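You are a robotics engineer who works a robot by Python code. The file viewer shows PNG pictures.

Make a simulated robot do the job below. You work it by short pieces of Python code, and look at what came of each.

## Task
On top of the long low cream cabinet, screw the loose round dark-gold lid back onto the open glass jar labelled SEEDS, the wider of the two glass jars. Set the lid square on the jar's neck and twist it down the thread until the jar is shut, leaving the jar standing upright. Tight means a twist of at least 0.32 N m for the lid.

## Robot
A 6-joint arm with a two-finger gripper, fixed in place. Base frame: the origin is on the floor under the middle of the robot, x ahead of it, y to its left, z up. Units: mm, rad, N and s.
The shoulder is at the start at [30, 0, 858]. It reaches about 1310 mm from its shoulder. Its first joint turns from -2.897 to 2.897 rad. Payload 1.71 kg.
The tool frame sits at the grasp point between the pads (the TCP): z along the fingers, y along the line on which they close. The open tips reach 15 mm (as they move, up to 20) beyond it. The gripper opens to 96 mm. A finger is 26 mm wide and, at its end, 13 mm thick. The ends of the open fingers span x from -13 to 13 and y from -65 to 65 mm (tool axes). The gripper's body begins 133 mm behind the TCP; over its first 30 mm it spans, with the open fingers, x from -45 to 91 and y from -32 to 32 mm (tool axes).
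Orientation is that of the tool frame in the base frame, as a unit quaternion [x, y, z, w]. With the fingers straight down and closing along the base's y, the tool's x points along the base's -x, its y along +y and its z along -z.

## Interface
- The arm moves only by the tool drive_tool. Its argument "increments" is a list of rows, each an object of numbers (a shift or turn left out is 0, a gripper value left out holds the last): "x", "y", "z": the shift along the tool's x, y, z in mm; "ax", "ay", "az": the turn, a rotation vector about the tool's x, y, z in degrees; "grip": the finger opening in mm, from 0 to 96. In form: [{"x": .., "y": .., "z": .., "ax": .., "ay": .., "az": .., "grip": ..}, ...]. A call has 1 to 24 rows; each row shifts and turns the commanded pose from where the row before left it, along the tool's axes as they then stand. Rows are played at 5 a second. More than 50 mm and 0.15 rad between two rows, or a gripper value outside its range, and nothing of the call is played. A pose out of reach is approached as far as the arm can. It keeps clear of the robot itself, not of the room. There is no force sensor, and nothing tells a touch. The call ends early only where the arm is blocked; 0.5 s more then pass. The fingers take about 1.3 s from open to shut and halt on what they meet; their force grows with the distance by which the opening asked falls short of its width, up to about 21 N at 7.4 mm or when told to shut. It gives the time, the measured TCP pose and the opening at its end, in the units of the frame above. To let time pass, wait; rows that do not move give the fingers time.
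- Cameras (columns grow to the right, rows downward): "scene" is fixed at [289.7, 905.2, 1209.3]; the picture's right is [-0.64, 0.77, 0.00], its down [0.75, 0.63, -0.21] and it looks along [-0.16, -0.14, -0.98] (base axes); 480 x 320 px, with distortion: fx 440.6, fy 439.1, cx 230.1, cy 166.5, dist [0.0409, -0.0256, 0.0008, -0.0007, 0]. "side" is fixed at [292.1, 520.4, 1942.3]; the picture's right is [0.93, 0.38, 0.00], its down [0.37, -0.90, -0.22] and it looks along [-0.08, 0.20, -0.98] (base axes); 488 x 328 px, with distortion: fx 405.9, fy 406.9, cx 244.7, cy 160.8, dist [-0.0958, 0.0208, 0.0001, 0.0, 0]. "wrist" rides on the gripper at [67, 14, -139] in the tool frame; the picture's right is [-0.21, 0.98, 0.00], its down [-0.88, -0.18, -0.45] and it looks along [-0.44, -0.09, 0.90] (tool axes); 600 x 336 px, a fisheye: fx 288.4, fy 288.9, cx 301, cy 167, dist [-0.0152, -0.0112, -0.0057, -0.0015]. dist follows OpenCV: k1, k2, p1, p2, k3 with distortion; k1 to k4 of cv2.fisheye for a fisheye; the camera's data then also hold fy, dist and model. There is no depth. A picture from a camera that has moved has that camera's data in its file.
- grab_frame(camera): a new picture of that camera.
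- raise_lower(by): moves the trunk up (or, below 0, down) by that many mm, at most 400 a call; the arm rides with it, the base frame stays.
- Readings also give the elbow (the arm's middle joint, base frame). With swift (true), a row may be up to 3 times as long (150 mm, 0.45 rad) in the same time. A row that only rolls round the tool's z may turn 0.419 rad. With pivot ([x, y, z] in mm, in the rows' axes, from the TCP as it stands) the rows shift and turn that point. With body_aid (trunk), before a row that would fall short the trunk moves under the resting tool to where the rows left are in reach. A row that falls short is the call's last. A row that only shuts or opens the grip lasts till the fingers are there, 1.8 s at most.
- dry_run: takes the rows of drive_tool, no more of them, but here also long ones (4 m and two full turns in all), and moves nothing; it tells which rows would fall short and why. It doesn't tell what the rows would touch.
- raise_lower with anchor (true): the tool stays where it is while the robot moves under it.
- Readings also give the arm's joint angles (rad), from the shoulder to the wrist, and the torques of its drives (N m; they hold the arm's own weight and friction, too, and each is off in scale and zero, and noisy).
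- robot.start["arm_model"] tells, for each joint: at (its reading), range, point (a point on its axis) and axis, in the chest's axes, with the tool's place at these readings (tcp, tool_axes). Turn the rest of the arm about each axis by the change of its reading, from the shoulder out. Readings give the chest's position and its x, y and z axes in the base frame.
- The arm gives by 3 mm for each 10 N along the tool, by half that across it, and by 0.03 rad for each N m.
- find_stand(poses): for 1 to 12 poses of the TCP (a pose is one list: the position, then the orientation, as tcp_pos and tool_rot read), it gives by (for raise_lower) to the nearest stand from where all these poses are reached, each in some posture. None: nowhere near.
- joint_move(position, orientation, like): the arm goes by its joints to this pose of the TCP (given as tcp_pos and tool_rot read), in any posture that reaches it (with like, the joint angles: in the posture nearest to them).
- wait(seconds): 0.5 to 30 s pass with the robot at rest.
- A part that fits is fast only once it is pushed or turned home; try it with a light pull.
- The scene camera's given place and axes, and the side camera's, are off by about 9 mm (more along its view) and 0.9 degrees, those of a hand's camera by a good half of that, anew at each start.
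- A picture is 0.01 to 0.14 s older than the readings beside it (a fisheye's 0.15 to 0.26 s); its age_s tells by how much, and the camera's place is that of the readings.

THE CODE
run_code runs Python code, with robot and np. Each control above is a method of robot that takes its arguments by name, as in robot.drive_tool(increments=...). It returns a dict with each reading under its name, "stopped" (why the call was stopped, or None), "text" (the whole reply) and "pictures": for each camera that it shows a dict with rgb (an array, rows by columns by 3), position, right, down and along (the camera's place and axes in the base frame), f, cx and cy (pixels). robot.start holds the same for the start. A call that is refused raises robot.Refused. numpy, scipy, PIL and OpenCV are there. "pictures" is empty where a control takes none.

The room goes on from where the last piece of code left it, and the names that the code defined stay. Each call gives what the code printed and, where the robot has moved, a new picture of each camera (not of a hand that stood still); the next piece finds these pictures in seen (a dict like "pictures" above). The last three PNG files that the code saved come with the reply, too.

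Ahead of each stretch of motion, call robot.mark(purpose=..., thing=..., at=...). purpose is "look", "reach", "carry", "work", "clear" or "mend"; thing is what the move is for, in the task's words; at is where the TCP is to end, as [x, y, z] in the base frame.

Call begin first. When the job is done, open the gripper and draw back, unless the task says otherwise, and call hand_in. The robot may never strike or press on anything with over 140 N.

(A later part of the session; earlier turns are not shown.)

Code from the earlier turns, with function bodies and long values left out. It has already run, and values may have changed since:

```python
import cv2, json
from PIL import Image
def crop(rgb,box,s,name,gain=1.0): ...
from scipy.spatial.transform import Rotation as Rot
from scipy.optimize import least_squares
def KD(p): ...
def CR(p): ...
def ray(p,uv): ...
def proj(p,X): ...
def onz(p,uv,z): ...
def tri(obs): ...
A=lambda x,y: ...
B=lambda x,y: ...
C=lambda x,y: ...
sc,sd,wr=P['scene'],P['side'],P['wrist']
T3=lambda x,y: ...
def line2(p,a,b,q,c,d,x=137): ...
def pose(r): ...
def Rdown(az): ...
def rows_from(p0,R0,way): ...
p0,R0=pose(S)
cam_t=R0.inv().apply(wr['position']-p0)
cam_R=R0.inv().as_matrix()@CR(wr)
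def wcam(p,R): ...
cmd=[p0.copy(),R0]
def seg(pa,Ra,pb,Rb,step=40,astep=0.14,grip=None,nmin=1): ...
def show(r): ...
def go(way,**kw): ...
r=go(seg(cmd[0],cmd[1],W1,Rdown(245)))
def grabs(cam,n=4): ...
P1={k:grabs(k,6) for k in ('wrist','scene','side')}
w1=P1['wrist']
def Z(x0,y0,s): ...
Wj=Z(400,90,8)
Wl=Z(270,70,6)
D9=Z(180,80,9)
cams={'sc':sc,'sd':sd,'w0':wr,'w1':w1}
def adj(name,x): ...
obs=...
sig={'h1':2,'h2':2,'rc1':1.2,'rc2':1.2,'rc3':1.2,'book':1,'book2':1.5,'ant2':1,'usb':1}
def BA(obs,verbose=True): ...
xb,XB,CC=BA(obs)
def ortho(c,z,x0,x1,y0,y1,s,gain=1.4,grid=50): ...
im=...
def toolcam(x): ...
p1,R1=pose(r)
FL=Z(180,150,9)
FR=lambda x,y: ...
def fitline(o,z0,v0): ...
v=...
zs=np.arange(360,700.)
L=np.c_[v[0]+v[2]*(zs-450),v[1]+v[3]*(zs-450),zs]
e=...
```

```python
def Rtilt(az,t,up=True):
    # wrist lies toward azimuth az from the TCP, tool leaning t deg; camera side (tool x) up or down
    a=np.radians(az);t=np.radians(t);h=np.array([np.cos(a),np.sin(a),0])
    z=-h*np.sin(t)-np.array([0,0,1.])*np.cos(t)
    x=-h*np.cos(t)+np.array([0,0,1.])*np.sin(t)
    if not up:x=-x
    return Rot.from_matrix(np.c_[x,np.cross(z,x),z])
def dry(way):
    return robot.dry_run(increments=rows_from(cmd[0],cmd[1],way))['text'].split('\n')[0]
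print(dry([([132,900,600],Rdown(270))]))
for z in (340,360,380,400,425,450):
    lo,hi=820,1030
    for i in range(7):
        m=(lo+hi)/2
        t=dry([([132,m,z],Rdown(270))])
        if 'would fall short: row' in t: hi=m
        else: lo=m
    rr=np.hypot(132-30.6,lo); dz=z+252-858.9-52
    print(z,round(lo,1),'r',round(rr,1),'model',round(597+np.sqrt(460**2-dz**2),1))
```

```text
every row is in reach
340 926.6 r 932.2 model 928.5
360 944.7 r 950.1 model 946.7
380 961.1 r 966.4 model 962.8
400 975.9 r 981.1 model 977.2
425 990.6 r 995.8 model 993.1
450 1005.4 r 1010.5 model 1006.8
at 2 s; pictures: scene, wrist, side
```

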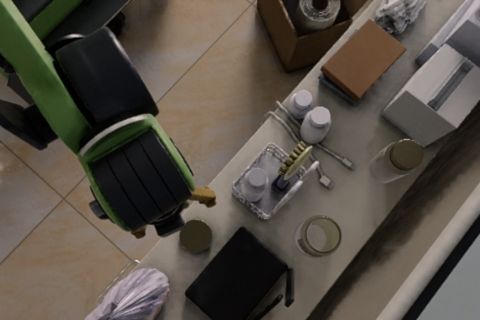

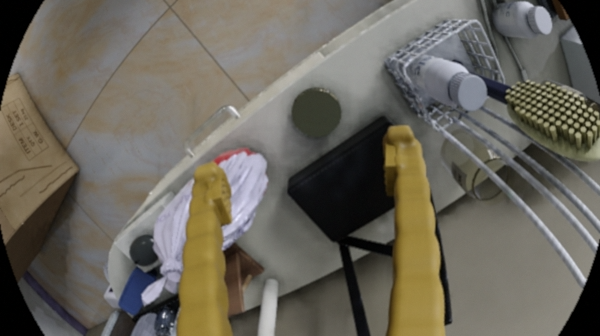

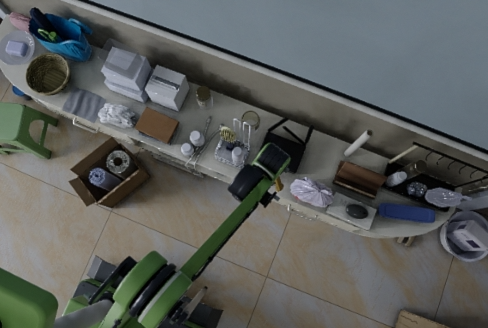

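```python
SH=np.array([30.6,-0.6,858.9])
def cyl(a,b,r,n=7,m=20):
    a=np.array(a,float);b=np.array(b,float);d=(b-a)/np.linalg.norm(b-a)
    u=np.cross(d,[0.3,0.5,0.8]);u/=np.linalg.norm(u);v=np.cross(d,u)
    th=np.linspace(0,2*np.pi,m,endpoint=False)
    return np.concatenate([a+(b-a)*s+r*(np.outer(np.cos(th),u)+np.outer(np.sin(th),v)) for s in np.linspace(0,1,n)])
def box(lo,hi,n=5):
    g=np.stack(np.meshgrid(*[np.linspace(lo[i],hi[i],n) for i in range(3)]),-1).reshape(-1,3);return g
def hull(p,R,op=96,dz=0):
    p=np.array(p,float);parts={}
    f=[]
    for s in np.linspace(-133,17,16):
        yo=np.interp(s,[-133,0,17],[22,op/2+17,op/2+17]); w=13 if s>-5 else 10
        for sg in(-1,1):
            for xx in(-w,0,w): f+= [[xx,sg*yo,s],[xx,sg*(yo-15),s]]
    parts['fing']=p+R.apply(f)
    parts['body']=p+R.apply(np.r_[box([-45,-32,-163],[45,32,-133]),box([-62,-18,-190],[-30,18,-140]),box([45,-2,-165],[91,32,-125]),cyl([0,0,-150],[0,0,-252],42)])
    W=p+R.apply([0,0,-252]);h=W-SH;h[2]=0;rr=np.linalg.norm(h);h/=rr
    zt=R.apply([0,0,1]);j6=np.cross(h,zt);j6/=np.linalg.norm(j6);n=np.cross(j6,h)
    parts['j6']=np.r_[cyl(W-j6*52,W+j6*52,48),cyl(W-h*58,W-h*25,54)]
    parts['j5']=cyl(W-h*165,W-h*58,48)
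    rt=np.cross(h,[0,0,1]);J=W-h*100
    parts['fore']=np.r_[cyl(J+rt*20,J+rt*105,35),cyl(J+rt*45,J+rt*45+(-h*.8+[0,0,.55])*200,35)]
    d=W[2]-SH[2]-dz-52
    margin=597+np.sqrt(max(460**2-d**2,0))-rr
    return parts,margin
def dseg(P,a,b):
    a=np.array(a,float);b=np.array(b,float);t=np.clip((P-a)@(b-a)/((b-a)@(b-a)),0,1);return np.linalg.norm(P-a-t[:,None]*(b-a),axis=1)
def dbox(P,lo,hi):
    q=np.maximum(np.array(lo)-P,P-np.array(hi));return np.linalg.norm(np.maximum(q,0),axis=1)+np.minimum(q.max(1),0)
OB={'hooks':lambda P:dbox(P,[96,905,380],[166,915,648]),'basket':lambda P:dbox(P,[40,812,320],[171,916,392]),
'bottle':lambda P:np.minimum(dseg(P,[139,848,330],[139,848,425])-29,dbox(P,[122,831,330],[156,865,478])),
'brush':lambda P:dbox(P,[60,860,380],[130,895,600]),'router':lambda P:dbox(P,[206,880,320],[373,997,364]),
'ant1':lambda P:dseg(P,[212,1002,360],[266,1007,552])-8,'ant2':lambda P:dseg(P,[365,1000,360],[265,1003,461])-8,
'ant3':lambda P:dseg(P,[368,1000,360],[372,1015,560])-10,'wall':lambda P:1085-P[:,1],'bag':lambda P:dbox(P,[372,788,320],[550,885,470])}
def clear(p,R,op=96,dz=0,extra=None):
    parts,m=hull(p,R,op,dz)
    if extra is not None: parts['held']=extra
    out=sorted((round(float(f(P).min()),1),o,k) for o,f in OB.items() for k,P in parts.items())
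    return round(m,1),out[:3]
def overlay(c,parts,box_,s,name,gain=1.6):
    x0,y0,x1,y1=box_;im=cv2.resize(c['rgb'][y0:y1,x0:x1],None,fx=s,fy=s,interpolation=cv2.INTER_CUBIC);im=np.clip(im*float(gain),0,255).astype(np.uint8)
    for (k,P),col in zip(parts.items(),[(255,0,0),(0,255,255),(255,0,255),(255,255,0),(0,128,255),(255,128,0)]*3):
        for u,v in proj(c,P):
            if abs(u)<3000 and abs(v)<3000: cv2.circle(im,(int(round((u-x0+.5)*s-.5)),int(round((v-y0+.5)*s-.5))),1,col,-1)
    Image.fromarray(im).save(name)
H,_=hull(p1,R1)
c=dict(CC['sc']);c['rgb']=P1['scene']['rgb'];overlay(c,H,(0,0,240,270),4,'a.png')
c=dict(CC['sd']);c['rgb']=P1['side']['rgb'];overlay(c,H,(210,125,310,225),9,'b.png')
overlay(CC['sd'],hull(p0,R0)[0],(155,180,255,280),9,'c.png')
res=[]
for gz in (395,405):
  for t in (25,30,35,40,45):
    for az in (-20,-25,-30,-35,-40):
        m,o=clear([132,999,gz],Rtilt(az,t),84,-25); print(gz,t,az,m,o[:2])
```

```text
395 25 -20 -9.3 [(2.4, 'hooks', 'j6'), (7.4, 'hooks', 'j5')]
395 25 -25 -0.2 [(-2.0, 'hooks', 'j6'), (3.9, 'hooks', 'j5')]
395 25 -30 8.8 [(-3.9, 'hooks', 'j6'), (6.5, 'hooks', 'j5')]
395 25 -35 17.5 [(-2.8, 'hooks', 'j6'), (7.6, 'hooks', 'body')]
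395 25 -40 25.8 [(-4.7, 'hooks', 'j6'), (1.6, 'hooks', 'body')]
395 30 -20 -14.0 [(5.5, 'ant1', 'body'), (19.0, 'hooks', 'j6')]
395 30 -25 -3.1 [(14.8, 'ant1', 'body'), (15.2, 'hooks', 'j6')]
395 30 -30 7.5 [(8.7, 'hooks', 'j6'), (13.9, 'hooks', 'body')]
395 30 -35 17.8 [(0.4, 'hooks', 'j6'), (8.6, 'hooks', 'body')]
395 30 -40 27.8 [(0.1, 'hooks', 'j6'), (0.7, 'hooks', 'body')]
395 35 -20 -20.8 [(4.5, 'ant1', 'body'), (18.5, 'ant2', 'body')]
395 35 -25 -8.4 [(12.1, 'ant1', 'body'), (23.9, 'hooks', 'body')]
395 35 -30 3.9 [(17.1, 'hooks', 'body'), (19.8, 'ant1', 'body')]
395 35 -35 15.8 [(10.2, 'hooks', 'body'), (14.6, 'hooks', 'j6')]
395 35 -40 27.3 [(2.7, 'hooks', 'body'), (6.9, 'hooks', 'j6')]
395 40 -20 -30.1 [(0.3, 'ant1', 'body'), (11.0, 'ant2', 'body')]
395 40 -25 -16.1 [(9.2, 'ant1', 'body'), (20.7, 'ant2', 'body')]
395 40 -30 -2.3 [(16.6, 'ant1', 'body'), (21.1, 'hooks', 'body')]
395 40 -35 11.1 [(13.2, 'hooks', 'body'), (18.3, 'hooks', 'fing')]
395 40 -40 24.1 [(5.4, 'hooks', 'body'), (13.6, 'hooks', 'fing')]
395 45 -20 -42.0 [(-2.9, 'ant1', 'body'), (9.8, 'ant2', 'body')]
395 45 -25 -26.6 [(6.8, 'ant1', 'body'), (17.1, 'ant1', 'fing')]
395 45 -30 -11.4 [(17.0, 'ant1', 'body'), (20.6, 'hooks', 'fing')]
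395 45 -35 3.5 [(16.5, 'hooks', 'fing'), (17.4, 'hooks', 'body')]
395 45 -40 17.9 [(10.7, 'hooks', 'body'), (11.8, 'hooks', 'fing')]
405 25 -20 -2.5 [(2.4, 'hooks', 'j6'), (7.4, 'hooks', 'j5')]
405 25 -25 6.6 [(-2.0, 'hooks', 'j6'), (3.9, 'hooks', 'j5')]
405 25 -30 15.5 [(-3.9, 'hooks', 'j6'), (6.5, 'hooks', 'j5')]
405 25 -35 24.2 [(-2.8, 'hooks', 'j6'), (7.6, 'hooks', 'body')]
405 25 -40 32.5 [(-4.7, 'hooks', 'j6'), (1.6, 'hooks', 'body')]
405 30 -20 -6.8 [(7.1, 'ant1', 'body'), (19.0, 'hooks', 'j6')]
405 30 -25 4.0 [(15.2, 'hooks', 'j6'), (15.9, 'ant1', 'body')]
405 30 -30 14.7 [(8.7, 'hooks', 'j6'), (13.9, 'hooks', 'body')]
405 30 -35 25.0 [(0.4, 'hooks', 'j6'), (8.6, 'hooks', 'body')]
405 30 -40 34.9 [(0.1, 'hooks', 'j6'), (0.7, 'hooks', 'body')]
405 35 -20 -13.2 [(6.1, 'ant1', 'body'), (23.6, 'wall', 'fing')]
405 35 -25 -0.7 [(14.3, 'ant1', 'body'), (23.9, 'hooks', 'body')]
405 35 -30 11.5 [(17.1, 'hooks', 'body'), (21.5, 'hooks', 'j6')]
405 35 -35 23.5 [(10.2, 'hooks', 'body'), (14.6, 'hooks', 'j6')]
405 35 -40 35.0 [(2.7, 'hooks', 'body'), (6.9, 'hooks', 'j6')]
405 40 -20 -21.9 [(1.9, 'ant1', 'body'), (16.5, 'ant2', 'body')]
405 40 -25 -7.9 [(10.9, 'ant1', 'body'), (23.7, 'wall', 'fing')]
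405 40 -30 5.9 [(18.4, 'ant1', 'body'), (21.1, 'hooks', 'body')]
405 40 -35 19.4 [(13.2, 'hooks', 'body'), (18.3, 'hooks', 'fing')]
405 40 -40 32.4 [(5.4, 'hooks', 'body'), (13.6, 'hooks', 'fing')]
405 45 -20 -33.0 [(-1.1, 'ant1', 'body'), (10.5, 'ant2', 'body')]
405 45 -25 -17.6 [(7.8, 'ant1', 'body'), (19.7, 'ant1', 'fing')]
405 45 -30 -2.4 [(17.7, 'ant1', 'body'), (20.6, 'hooks', 'fing')]
405 45 -35 12.5 [(16.5, 'hooks', 'fing'), (17.4, 'hooks', 'body')]
405 45 -40 26.9 [(10.7, 'hooks', 'body'), (11.8, 'hooks', 'fing')]
at 2 s; pictures: a.png, b.png, c.png
```

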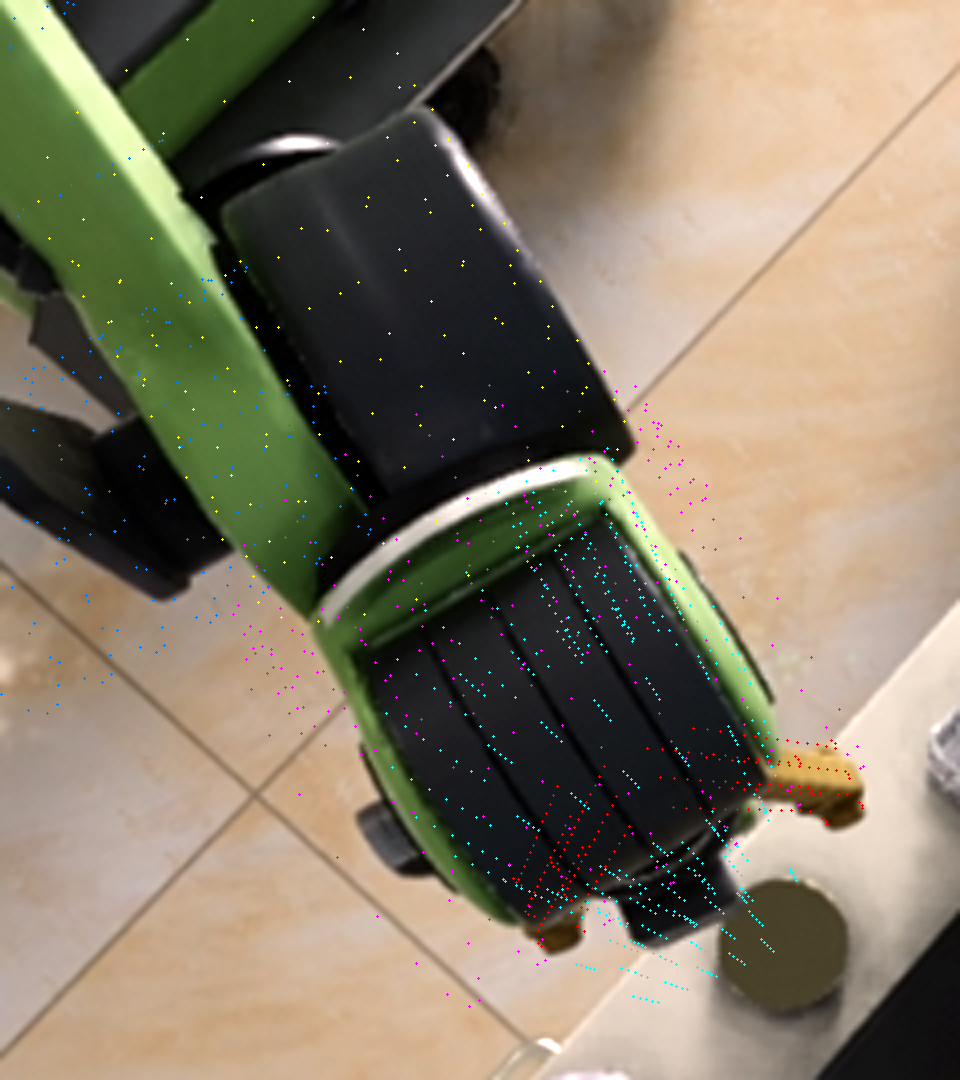

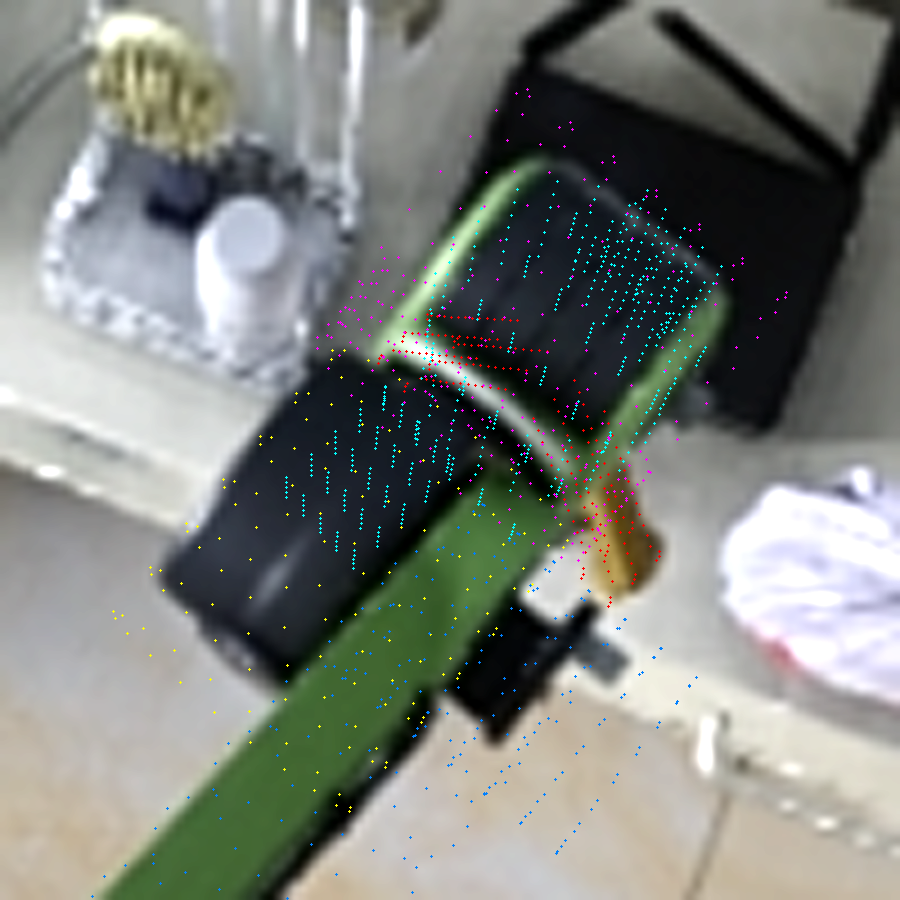

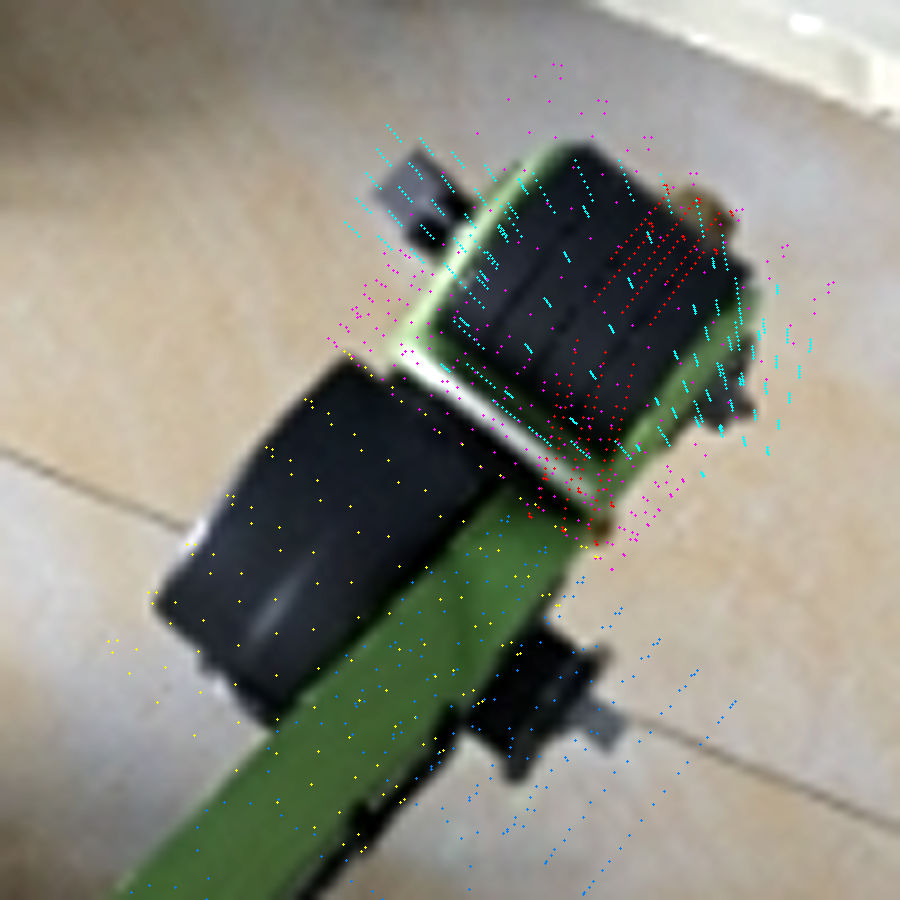

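```python
print(clear([281,823,338],Rdown(315),82,-25), clear([213,808,338],Rdown(315),82,-25))
W2=np.array([281,822,392.])
robot.mark(purpose='reach',thing='dark-gold lid',at=W2.tolist())
r=robot.raise_lower(by=-25); show(r); print(r['trunk travel left (down, up)'],r['chest position'])
cmd[0]=cmd[0]+[0,0,-25]
r=go(seg(cmd[0],cmd[1],W2,Rdown(315),grip=82))
print(r['trunk travel left (down, up)'],r['chest position'])
r2=r; w2=grabs('wrist',4)
crop(w2['rgb'],(150,30,450,250),4,'a.png',1.4)
```

```text
(np.float64(88.4), [(6.8, 'router', 'fing'), (36.6, 'bag', 'body'), (40.8, 'bag', 'fing')]) (np.float64(120.3), [(0.4, 'bottle', 'body'), (21.8, 'router', 'fing'), (22.6, 'basket', 'fing')])
t 3.5 stopped None pos [277.9 789.8 528.6] az -115.07 zaxis [ 0.0034  0.0021 -1.    ] open 96.3
  q [-1.281, 0.958, 0.0, 2.389, -0.016, 1.566, 0.148] tau [-6.34, -36.39, 0.23, -7.47, -0.58, 0.12, -0.66]
[0.0, 390.0] [12.8, 0.4, 833.8]
t 5.9 stopped None pos [280.  821.2 396.3] az -45.03 zaxis [ 0.0052  0.0022 -1.    ] open 82.1
  q [-1.288, 1.21, 0.0, 2.464, -0.019, 1.566, -1.066] tau [-6.17, -38.83, 0.65, -6.08, -0.55, 0.02, -0.69]
[0.0, 390.0] [12.7, 0.3, 833.8]
at 6 s; pictures: scene, wrist, side, a.png
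```

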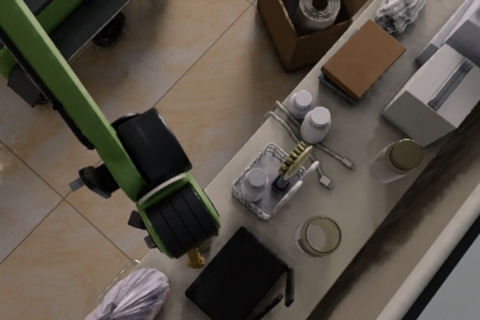

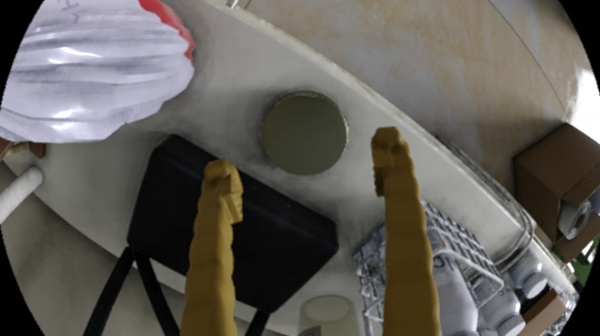

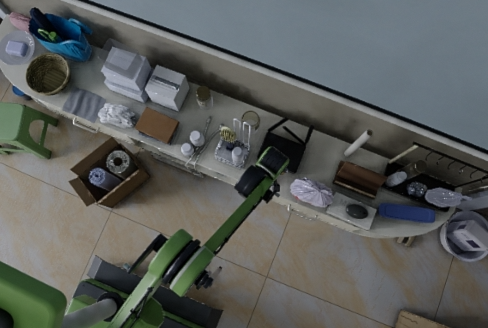

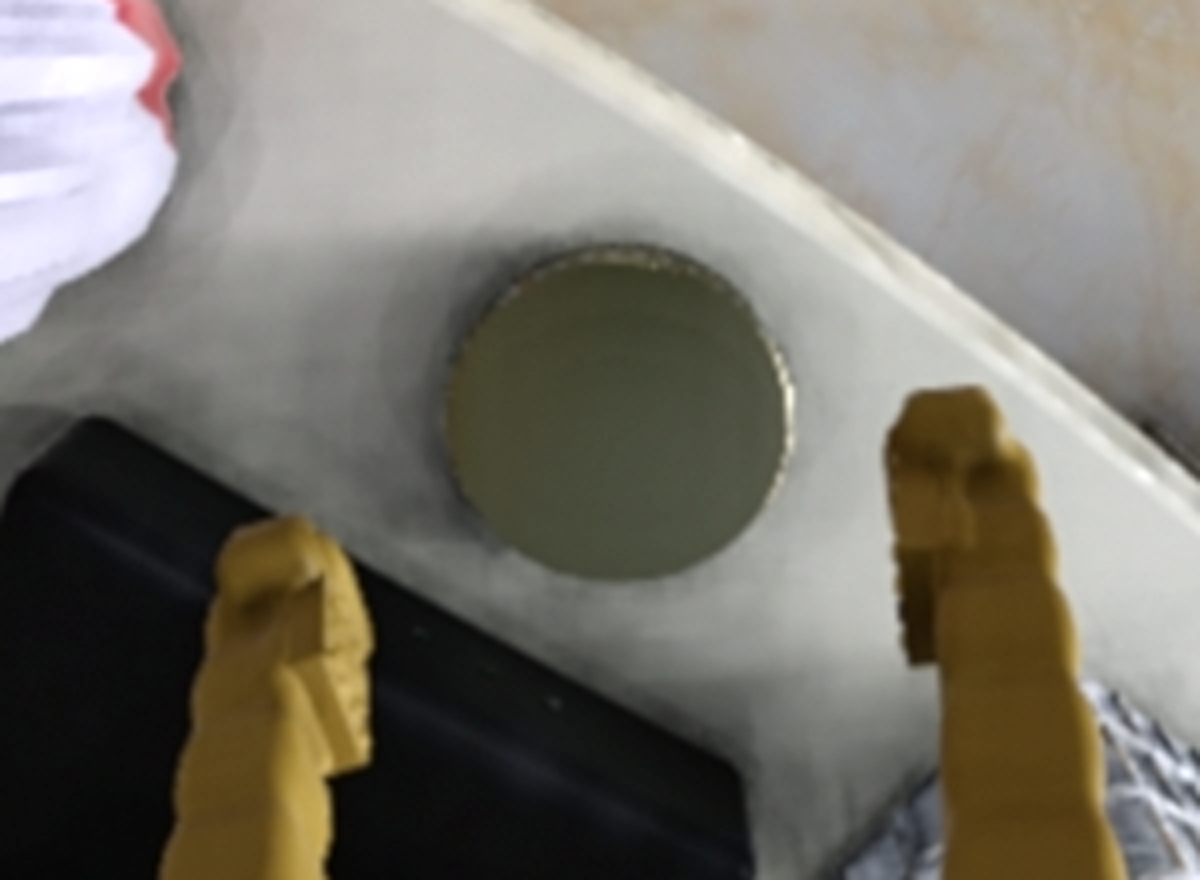

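```python
from scipy.ndimage import map_coordinates, gaussian_filter1d
def edges(rgb,c0,r0,dr,sign=1,n=48,angs=None,ch=None):
    g=rgb.astype(float)[...,2] if ch is None else ch
    out=[]
    for a in (np.linspace(0,2*np.pi,n,endpoint=False) if angs is None else angs):
        rs=np.arange(r0-dr,r0+dr,.1);u=c0[0]+rs*np.cos(a);v=c0[1]+rs*np.sin(a)
        pr=map_coordinates(g,[v,u],order=3,mode='nearest');d=sign*gaussian_filter1d(pr,4,order=1)
        i=d[5:-5].argmax()+5;out.append((u[i],v[i]))
    return np.array(out)
cams['w2']=w2
E={'w2':edges(w2['rgb'],(304.8,132.5),42.7,3.5),'w1':edges(w1['rgb'],(316.3,112),25,3),'w0':edges(wr['rgb'],(452.8,111),18.8,3),'sc':edges(sc['rgb'],A(143,545),16.4,2.5)}
tiles=[]
for k,e in E.items():
    c0=e.mean(0).round().astype(int);h=int(np.ptp(e[:,0])/2*1.3);s=600/(2*h)
    im=cv2.resize(cams[k]['rgb'][c0[1]-h:c0[1]+h,c0[0]-h:c0[0]+h],(600,600),interpolation=cv2.INTER_CUBIC);im=np.clip(im*1.6,0,255).astype(np.uint8)
    for u,v in e: cv2.circle(im,(int((u-c0[0]+h+.5)*s),int((v-c0[1]+h+.5)*s)),2,(255,0,0),-1)
    tiles.append(im)
Image.fromarray(np.vstack([np.hstack(tiles[:2]),np.hstack(tiles[2:])])).save('a.png')
crop(w2['rgb'],(280,190,600,336),4,'b.png',1.5)
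print(pose(r2)[1].inv().apply(w2['position']-pose(r2)[0]))
```

```text
[  64.72327929   13.03433266 -138.23032696]
at 6 s; pictures: a.png, b.png
```

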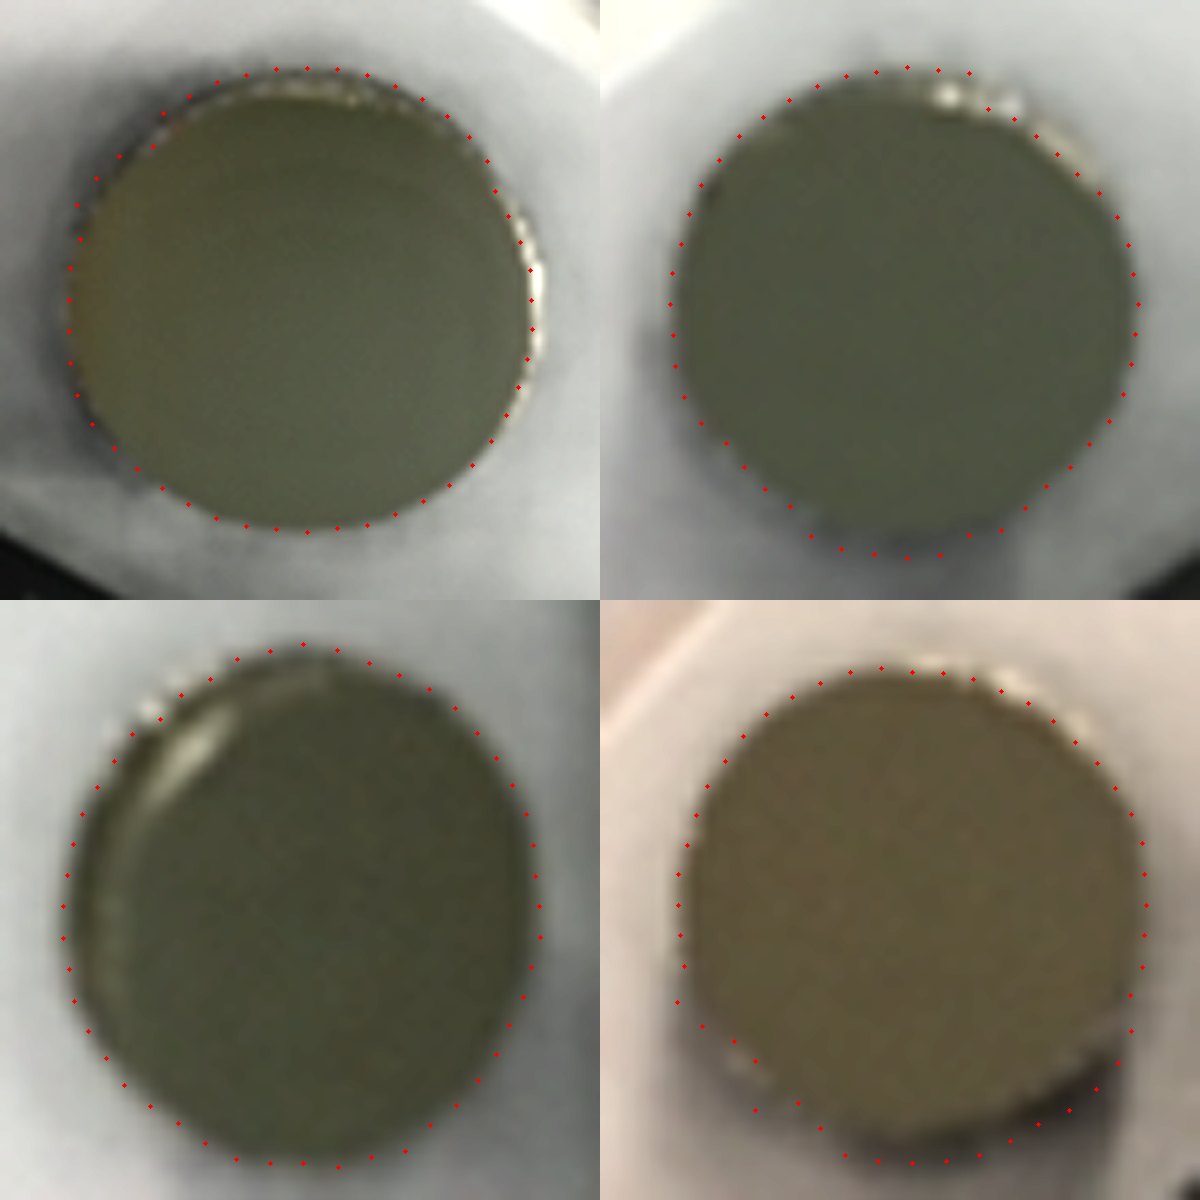

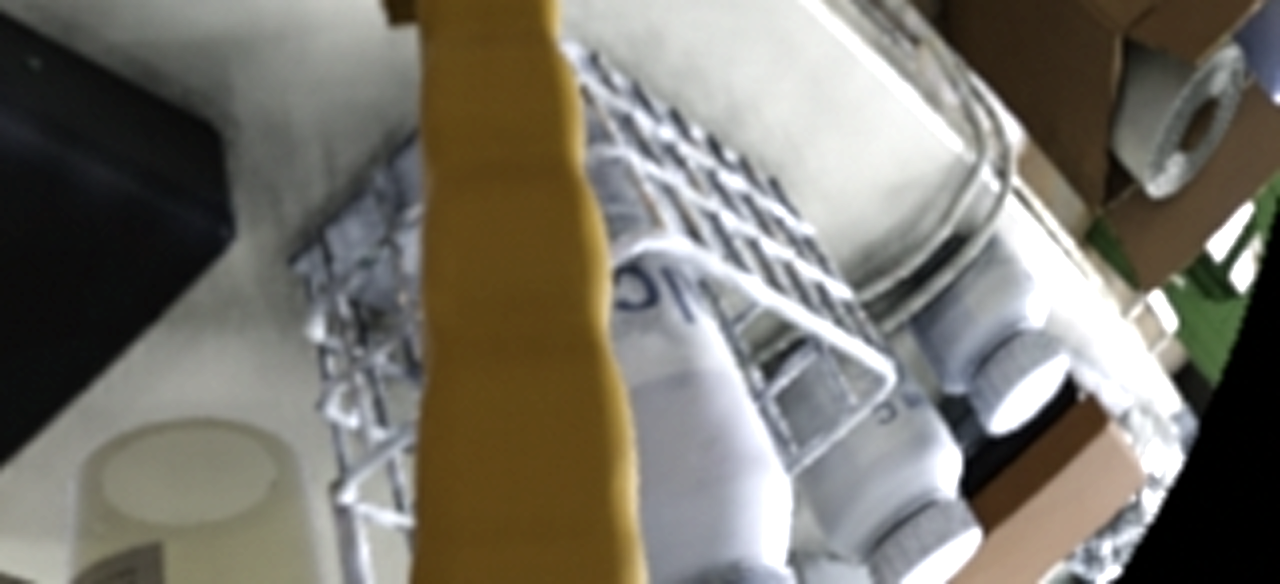

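```python
W2b=Z(280,190,4);W2a=Z(150,30,4)
obs['bot3']['w2']=W2b(1030,397); obs['rc1']['w2']=W2b(233,238); obs['bot2']['w2']=W2b(938,570); sig['bot2']=.7
obs.pop('lid',None)
keep={'w2':list(range(4,24))+list(range(34,42)),'w1':list(range(0,9))+list(range(16,38)),'w0':list(range(0,27))+list(range(35,48)),'sc':list(range(0,4))+list(range(22,35))+list(range(44,48))}
cyls={'lid':dict(v0=[281,823,333,32,13],E={k:E[k][keep[k]] for k in E})}
def cyl_res(c,uv,v):
    d=ray(c,uv);o=c['position'];zs=np.linspace(v[2]-v[4],v[2]-1.0,25)
    t=(zs[None]-o[2])/d[:,2:3];xy=o[:2]+t[...,None]*d[:,None,:2]
    dist=np.linalg.norm(xy-np.array(v[:2]),axis=2).min(1)
    return (dist-v[3])/np.linalg.norm(np.array(v[:3])-o)*c['f']
extra=[]
def BA2(verbose=True):
    names=list(obs); wn=[c for c in cams if c[0]=='w']; nw=len(wn)
    X0=np.array([tri([(cams[c],uv) for c,uv in obs[n].items()])[0] for n in names])
    pri=np.r_[[5,5,8],[np.radians(.55)]*3,[5,5,8],[np.radians(.55)]*3,[3,3,3],[np.radians(.33)]*3,np.tile([1,1,1,.0015,.0015,.0015],nw)]
    npar=len(pri); c0=np.concatenate([cyls[k]['v0'] for k in cyls])
    def mk(x):
        cc={}
        for c in cams:
            xx=x[:18].copy()
            if c in wn: xx[12:18]+=x[18+6*wn.index(c):24+6*wn.index(c)]
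            cc[c]=adj(c,xx)
        return cc
    def f(v):
        x=v[:npar];X=v[npar:npar+3*len(names)].reshape(-1,3);cv=v[npar+3*len(names):].reshape(-1,5);cc=mk(x);res=[x/pri]
        for i,n in enumerate(names):
            for c,uv in obs[n].items(): res.append((proj(cc[c],X[i])-uv)/sig.get(n,.5))
            if n.startswith('tile'): res.append([X[i][2]/1.])
        for j,k in enumerate(cyls):
            for c,e in cyls[k]['E'].items(): res.append(cyl_res(cc[c],e,cv[j])/.7)
            res.append([(cv[j][4]-cyls[k]['v0'][4])/3])
        for g in extra: res.append(g(x,dict(zip(names,X)),dict(zip(cyls,cv)),cc))
        return np.concatenate(res)
    s=least_squares(f,np.r_[np.zeros(npar),X0.ravel(),c0],x_scale='jac',loss='soft_l1',f_scale=1.5,max_nfev=40)
    sd_=np.sqrt(np.diag(np.linalg.pinv(s.jac.T@s.jac)))
    x=s.x[:npar];X=s.x[npar:npar+3*len(names)].reshape(-1,3);cv=s.x[npar+3*len(names):].reshape(-1,5);cc=mk(x)
    if verbose:
        print((x.reshape(-1,6)*[1,1,1,57.3,57.3,57.3]).round(2))
        for i,n in enumerate(names): print(n,X[i].round(1),sd_[npar+3*i:npar+3+3*i].round(1),{c:(proj(cc[c],X[i])-uv).round(1).tolist() for c,uv in obs[n].items()})
        for j,k in enumerate(cyls): print(k,cv[j].round(1),sd_[npar+3*len(names)+5*j:][:5].round(1),{c:cyl_res(cc[c],e,cv[j]).std().round(2) for c,e in cyls[k]['E'].items()})
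    return x,dict(zip(names,X)),dict(zip(cyls,cv)),cc
xb,XB,CY,CC=BA2()
print(toolcam(xb)['position'])
for z in (316,320,324): print(z,onz(CC['w2'],W2a(745,768),z).round(1),onz(CC['w1'],Wl(680,272),z).round(1),onz(CC['w0'],C(498,328),z).round(1),'|',onz(CC['w2'],W2a(95,418),z).round(1),onz(CC['w1'],Wl(113,665),z).round(1),onz(CC['w0'],C(498,778),z).round(1))
```

```text
[[-2.780e+00 -1.002e+01  7.500e-01  1.100e-01  7.500e-01 -1.020e+00]
 [ 1.660e+00  1.870e+00  9.720e+00  2.000e-02  2.900e-01 -3.000e-02]
 [-5.500e-01 -3.510e+00 -4.550e+00  1.000e-02 -2.700e-01 -3.000e-02]
 [ 5.000e-02 -1.000e-01 -6.000e-01 -1.000e-02  0.000e+00 -4.000e-02]
 [ 1.400e-01  1.700e-01  7.000e-02 -1.000e-02 -0.000e+00 -1.000e-02]
 [-2.500e-01 -3.900e-01  1.400e-01  1.000e-02 -2.000e-02  6.000e-02]]
tile [ 4.373e+02  4.536e+02 -1.000e-01] [2.4 2.4 1. ] {'sc': [0.3, 0.3], 'sd': [-0.1, -0.5], 'w0': [-0.2, -0.0], 'w1': [-0.6, -0.2]}
tile2 [-360.2  452.1    0. ] [3.8 3.8 1. ] {'sc': [0.0, 0.1], 'sd': [-0.1, 0.1]}
jar [132.7 998.4 423.4] [1.7 2.1 4.2] {'sc': [-0.6, 0.1], 'sd': [0.5, 0.2], 'w1': [0.2, 0.8], 'w0': [-0.5, -1.2]}
bot [138.4 847.5 478.3] [1.1 1.4 3.9] {'sc': [0.5, -0.3], 'sd': [-0.1, -0.1], 'w0': [0.3, 0.1], 'w1': [-0.4, -0.2]}
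bot2 [-42.8 856.2 420.9] [2.4 1.7 4.1] {'sc': [0.0, -0.4], 'sd': [-0.1, 0.5], 'w1': [-0.4, -0.2], 'w2': [-0.4, 0.5]}
bot3 [-64.5 806.2 385. ] [2.4 1.7 4.2] {'sc': [0.0, -0.2], 'sd': [0.2, 0.2], 'w2': [-0.1, 0.0]}
jar2 [ -78.8 1021.2  444.3] [4.5 3.  9.8] {'sc': [-0.0, 0.0], 'sd': [-0.0, -0.1]}
rc2 [369.2 880.4 366.1] [2.1 2.2 5.3] {'sc': [-0.0, 0.2], 'sd': [-0.0, 0.6], 'w0': [-0.1, 0.7], 'w1': [0.7, -0.2]}
rc1 [207.4 881.5 360.6] [1.7 2.  4.4] {'sc': [0.8, -0.1], 'sd': [-0.8, -0.2], 'w0': [0.1, 0.9], 'w2': [0.1, -0.2]}
rc3 [208.2 993.  363. ] [2.1 2.9 5.8] {'sc': [0.2, -0.0], 'sd': [-0.6, -0.2], 'w0': [-0.2, 0.5]}
ant2 [ 263.4 1001.8  462.6] [1.9 2.4 4.8] {'sc': [-0.6, 0.3], 'sd': [-0.2, -0.1], 'w0': [0.4, -0.6]}
usb [-34.6 955.7 333.9] [3.4 2.8 6.4] {'sc': [-0.0, -0.3], 'sd': [0.4, -0.4], 'w1': [-0.1, -0.0]}
h1 [105.7 905.1 648.1] [ 7.1  3.1 22.7] {'sc': [-0.0, 0.0], 'sd': [-0.0, -0.0]}
h2 [141.  905.7 649.3] [ 6.2  3.1 23.9] {'sc': [-0.1, 0.0], 'sd': [-0.1, -0.1]}
lid [279.7 822.2 339.6  32.   13.6] [1.1 1.1 3.9 0.3 1.3] {'w2': np.float64(0.38), 'w1': np.float64(0.28), 'w0': np.float64(0.25), 'sc': np.float64(0.14)}
[  73.4232856    16.67280086 -141.06428169]
316 [202.4 884.4 316. ] [208.  884.7 316. ] [211.3 889.6 316. ] | [372.6 887.7 316. ] [377.3 887.4 316. ] [378.9 890.5 316. ]
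320 [204.5 882.2 320. ] [208.2 883.1 320. ] [210.5 886.9 320. ] | [371.6 885.4 320. ] [375.8 885.8 320. ] [376.6 887.9 320. ]
324 [206.6 879.9 324. ] [208.5 881.5 324. ] [209.8 884.2 324. ] | [370.7 883.1 324. ] [374.2 884.1 324. ] [374.2 885.2 324. ]
at 6 s; pictures: none, as the robot has not moved
```

```python
cam_t=np.array([67.,14,-139])
tc=toolcam(xb); print(tc['position'])
def fingers(rgb,name,gain=1.3,boxes=((180,150),(360,115))):
    im=np.hstack([cv2.resize(rgb[y:y+90,x:x+75],None,fx=10,fy=10,interpolation=cv2.INTER_CUBIC) for x,y in boxes])
    im=np.clip(im*gain,0,255).astype(np.uint8);return im
def drawtool(im,tc,pts,boxes,col):
    for (x,y),off in zip(boxes,(0,750)):
        for u,v in proj(tc,pts):
            a,b=(u-x+.5)*10,(v-y+.5)*10
            if 0<=a<750 and 0<=b<900: cv2.circle(im,(int(a+off),int(b)),3,col,-1)
bx=((180,150),(360,115))
im=fingers(wr['rgb'],'a')
def boxedges(lo,hi,n=8):
    g=box(lo,hi,n);m=((np.isclose(g,lo)|np.isclose(g,hi)).sum(1)>=2);return g[m]
drawtool(im,tc,np.r_[boxedges([-13,52,5],[13,65,15]),boxedges([-13,-65,5],[13,-52,15])],bx,(255,0,0))
Image.fromarray(im).save('a.png')
Image.fromarray(fingers(w2['rgb'],'b',1.8)).save('b.png')
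```

```text
[  72.17815809   14.53655573 -141.50052681]
at 6 s; pictures: a.png, b.png
```

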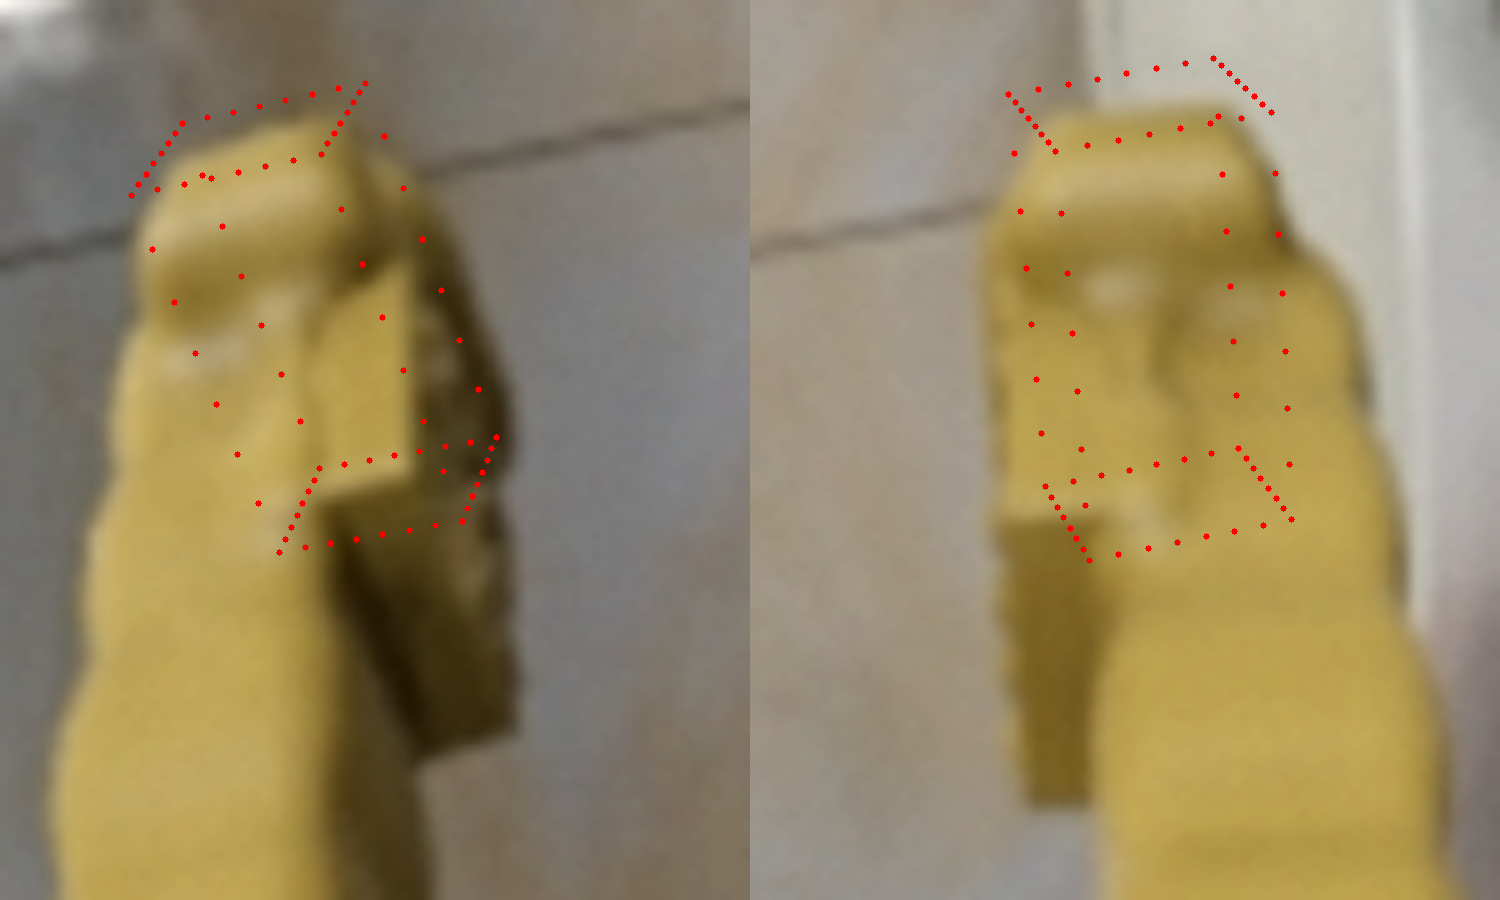

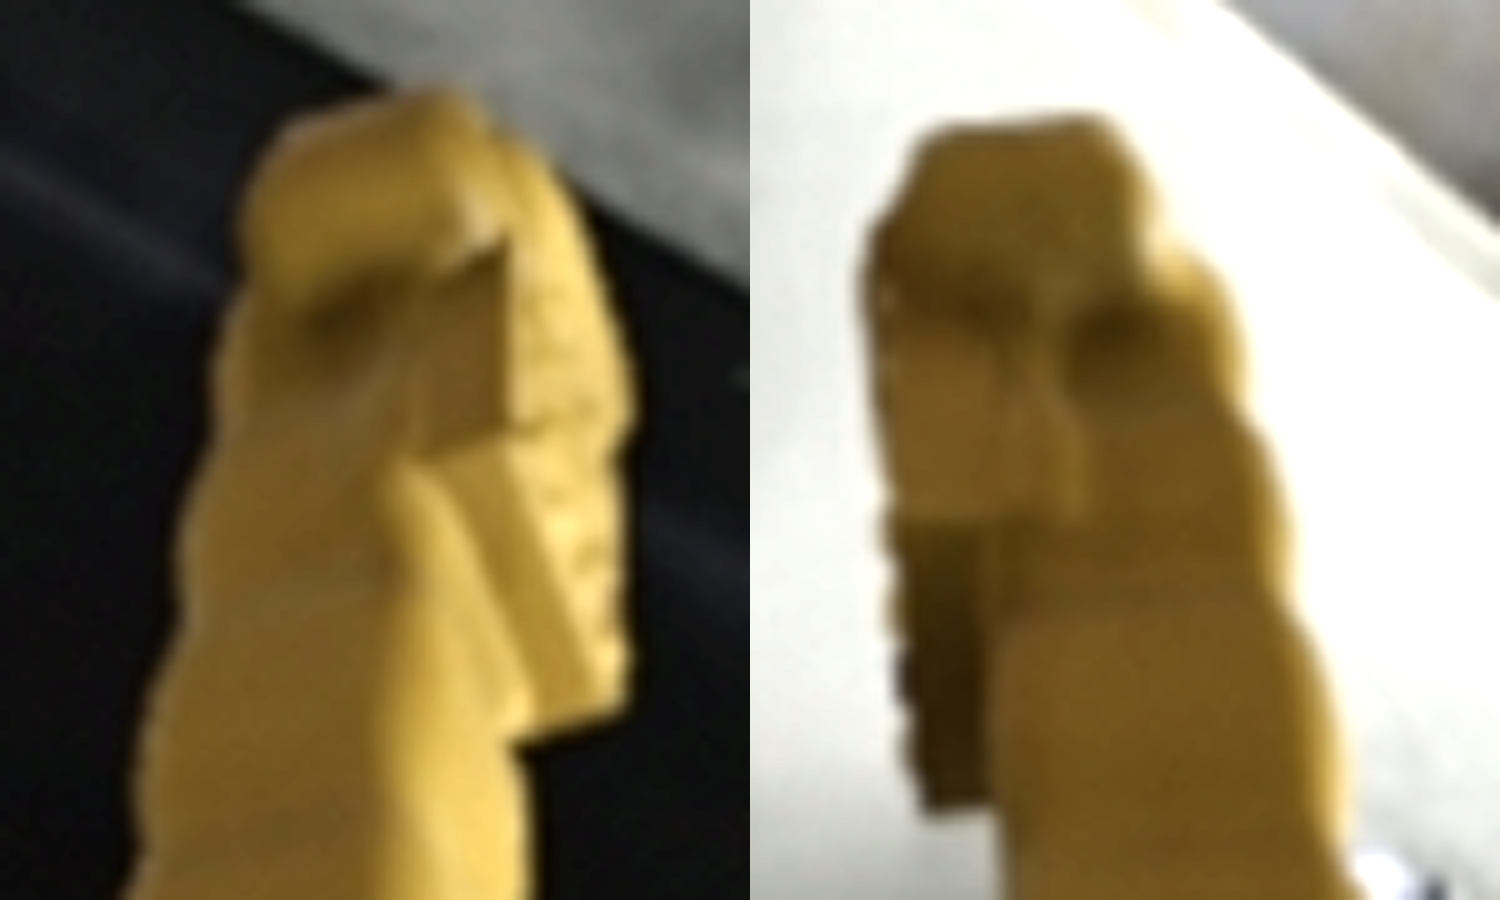

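```python
FLx=Z(180,150,10);FRx=lambda x,y:Z(360,115,10)(x-750,y)
padobs=[(96.3,[FLx(412,478),FLx(515,735),FRx(1003,520),FRx(1025,805)]),(82.1,[FLx(510,448),FLx(625,712),FRx(892,520),FRx(925,812)])]
def padfit(x,verbose=False):
    tc=toolcam(x);res=[]
    for op,uv in padobs:
        d=ray(tc,np.array(uv));o=tc['position']
        f=lambda v:(proj(tc,np.array([[v[0],-v[1],v[2]],[-v[0],-v[1],v[2]],[v[0],v[1],v[2]],[-v[0],v[1],v[2]]]))-uv).ravel()
        s=least_squares(f,[9,op/2-5,-15]);res.append(s.fun)
        if verbose: print(op,s.x.round(2),s.fun.round(1))
    return np.concatenate(res)
padfit(xb,True)
for dx in (-3,-1.5,1.5,3):
    x=xb.copy();x[12:15]+=cam_R.T@[dx,0,0];print(dx);padfit(x,True)
```

```text
96.3 [  7.95  39.9  -25.95] [-0.6 -0.1 -0.3 -0.3 -0.3  0.1 -0.3  0.2]
82.1 [  8.23  34.77 -24.66] [-0.5 -0.6 -1.5 -0.4 -0.5  0.4 -0.9  0.6]
-3
96.3 [  7.62  38.36 -30.57] [-1.8 -0.  -1.5 -0.3 -1.5  0.2 -1.4  0.2]
82.1 [  7.89  33.43 -29.32] [-1.8 -0.6 -2.8 -0.4 -1.7  0.5 -2.   0.6]
-1.5
96.3 [  7.78  39.13 -28.26] [-1.2 -0.  -0.9 -0.3 -0.9  0.2 -0.9  0.2]
82.1 [  8.06  34.1  -26.99] [-1.1 -0.6 -2.1 -0.4 -1.1  0.4 -1.5  0.6]
1.5
96.3 [  8.11  40.68 -23.63] [ 0.  -0.1  0.3 -0.3  0.2  0.1  0.2  0.2]
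82.1 [  8.4   35.45 -22.32] [ 0.1 -0.6 -0.9 -0.4  0.   0.4 -0.4  0.6]
3
96.3 [  8.28  41.46 -21.31] [ 0.6 -0.1  0.9 -0.3  0.8  0.1  0.7  0.2]
82.1 [  8.57  36.12 -19.97] [ 0.7 -0.7 -0.4 -0.4  0.6  0.4  0.1  0.6]
at 6 s; pictures: none, as the robot has not moved
```

```python
PADV=[np.array([8.1,40.5,-24.]),np.array([8.3,35.3,-23.])]
def padres(x,X,cy,cc):
    tc=toolcam(x);res=[]
    for (op,uv),v0 in zip(padobs,PADV):
        f=lambda v:(proj(tc,np.array([[v[0],-v[1],v[2]],[-v[0],-v[1],v[2]],[v[0],v[1],v[2]],[-v[0],v[1],v[2]]]))-uv).ravel()
        v=v0.copy()
        for it in range(2):
            f0=f(v);J=np.array([(f(v+e*.01)-f0)/.01 for e in np.eye(3)]).T;v=v-np.linalg.lstsq(J,f0,rcond=None)[0]
        res.append(f(v)/.4)
    return np.concatenate(res)
extra=[padres]
xb,XB,CY,CC=BA2()
tc=toolcam(xb);print(tc['position']);padfit(xb,True)
# hand pose implied by the fitted camera
def tool_from_cam(c,tc):
    M=CR(c)@CR(tc).T; return c['position']-M@tc['position'],Rot.from_matrix(M)
pt,Rt=tool_from_cam(CC['w2'],tc);print('tcp by camera',pt.round(1),'reading',pose(r2)[0],'cmd',cmd[0]); print('lid top in tool',Rt.inv().apply(CY['lid'][:3]-pt).round(1))
for z in (320,324,328): print(z,onz(CC['w2'],W2a(745,768),z).round(1),onz(CC['w1'],Wl(680,272),z).round(1),onz(CC['w0'],C(498,328),z).round(1),'|',onz(CC['w2'],W2a(95,418),z).round(1),onz(CC['w1'],Wl(113,665),z).round(1),onz(CC['w0'],C(498,778),z).round(1))
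```

```text
[[-3.37 -9.68  0.67  0.12  0.79 -0.82]
 [ 1.74  1.87  9.95  0.03  0.3   0.15]
 [-0.64 -3.74 -4.81  0.02 -0.33  0.18]
 [ 0.04 -0.26 -0.65  0.    0.   -0.05]
 [ 0.03  0.35  0.13 -0.02 -0.01 -0.02]
 [-0.16 -0.42  0.1   0.01 -0.01  0.05]]
tile [ 4.362e+02  4.529e+02 -1.000e-01] [2.1 2.3 1. ] {'sc': [0.3, 0.3], 'sd': [-0.2, -0.5], 'w0': [-0.2, 0.0], 'w1': [-0.6, -0.2]}
tile2 [-361.3  454.     0. ] [3.7 3.2 1. ] {'sc': [0.0, 0.1], 'sd': [-0.1, 0.1]}
jar [133.6 998.6 423.7] [1.4 2.  4.3] {'sc': [-0.6, 0.1], 'sd': [0.5, 0.2], 'w1': [0.2, 0.7], 'w0': [-0.4, -1.2]}
bot [138.7 847.8 478.4] [1.  1.3 3.9] {'sc': [0.6, -0.3], 'sd': [-0.1, -0.1], 'w0': [0.4, 0.1], 'w1': [-0.4, -0.2]}
bot2 [-42.2 857.2 421.2] [2.3 1.4 4.1] {'sc': [0.1, -0.4], 'sd': [-0.1, 0.4], 'w1': [-0.4, -0.2], 'w2': [-0.4, 0.4]}
bot3 [-64.2 807.2 385.4] [2.4 1.3 4.2] {'sc': [0.0, -0.2], 'sd': [0.2, 0.2], 'w2': [-0.1, 0.0]}
jar2 [ -77.9 1022.2  444.3] [4.4 2.8 9.8] {'sc': [-0.0, 0.0], 'sd': [-0.0, -0.1]}
rc2 [369.7 879.8 366.2] [2.  2.1 5.3] {'sc': [-0.0, 0.2], 'sd': [-0.0, 0.7], 'w0': [-0.1, 0.7], 'w1': [0.7, -0.2]}
rc1 [207.9 881.6 360.7] [1.5 1.9 4.4] {'sc': [0.8, -0.1], 'sd': [-0.7, -0.2], 'w0': [0.1, 0.9], 'w2': [0.1, -0.2]}
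rc3 [209.1 992.9 363.4] [1.9 2.8 5.8] {'sc': [0.2, -0.0], 'sd': [-0.6, -0.2], 'w0': [-0.2, 0.5]}
ant2 [ 264.4 1001.6  462.9] [1.6 2.4 4.8] {'sc': [-0.6, 0.4], 'sd': [-0.2, -0.1], 'w0': [0.4, -0.6]}
usb [-33.7 956.5 334.4] [3.2 2.6 6.4] {'sc': [-0.0, -0.3], 'sd': [0.4, -0.5], 'w1': [-0.1, -0.0]}
h1 [106.4 905.5 648.4] [ 7.   3.1 22.7] {'sc': [-0.0, 0.0], 'sd': [-0.0, -0.0]}
h2 [141.6 906.  649.6] [ 6.1  3.1 23.9] {'sc': [-0.1, 0.0], 'sd': [-0.1, -0.1]}
lid [280.  822.  339.7  32.   13.6] [0.8 1.1 3.9 0.3 1.3] {'w2': np.float64(0.38), 'w1': np.float64(0.28), 'w0': np.float64(0.25), 'sc': np.float64(0.14)}
[  72.50982828   14.51159465 -141.62530351]
96.3 [  7.99  40.06 -25.56] [ 0.1  0.2  0.4  0.   0.1 -0.2  0.2 -0.1]
82.1 [  8.27  34.91 -24.26] [ 0.1 -0.4 -0.8 -0.2 -0.1  0.2 -0.4  0.4]
tcp by camera [279.8 822.7 394.9] reading [280.  821.2 396.3] cmd [281. 822. 392.]
lid top in tool [ 0.2  0.6 55.1]
320 [204.9 882.3 320. ] [208.7 883.2 320. ] [211.1 887.  320. ] | [372.2 884.8 320. ] [376.3 885.2 320. ] [377.2 887.4 320. ]
324 [207.1 880.1 324. ] [209.  881.6 324. ] [210.3 884.4 324. ] | [371.2 882.5 324. ] [374.8 883.6 324. ] [374.9 884.7 324. ]
328 [209.2 877.8 328. ] [209.2 880.  328. ] [209.5 881.7 328. ] | [370.2 880.3 328. ] [373.3 881.9 328. ] [372.5 882.  328. ]
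at 6 s; pictures: none, as the robot has not moved
```

```python
G1=cmd[0]+[0.2,-0.4,-48.5]
robot.mark(purpose='reach',thing='dark-gold lid',at=[280,822,346.5])
r=go([(cmd[0]+(G1-cmd[0])*.55,cmd[1],78),(cmd[0]+(G1-cmd[0])*.88,cmd[1],78),(G1,cmd[1],78)])
print('offset',pose(r)[0]-cmd[0])
if r['stopped'] is None and pose(r)[0][2]-cmd[0][2]<6.5:
    r=go([(G1,cmd[1],54)])
r3=r;w3=grabs('wrist',4)
crop(w3['rgb'],(170,50,450,260),4.5,'a.png',1.6)
```

```text
t 7.5 stopped None pos [280.  822.8 346.9] az -45.03 zaxis [ 8.0e-04  1.8e-03 -1.0e+00] open 78.0
  q [-1.286, 1.29, 0.0, 2.498, -0.016, 1.566, -1.068] tau [-6.77, -39.81, 0.84, -6.38, -0.7, 0.02, -0.61]
offset [-1.2  1.2  3.4]
t 8.5 stopped None pos [280.5 822.8 347.2] az -45.03 zaxis [ 8.0e-04  1.8e-03 -1.0e+00] open 64.6
  q [-1.286, 1.29, 0.0, 2.496, -0.016, 1.566, -1.068] tau [-6.88, -39.57, 0.7, -6.63, -0.54, 0.07, -0.68]
at 9 s; pictures: scene, wrist, side, a.png
```

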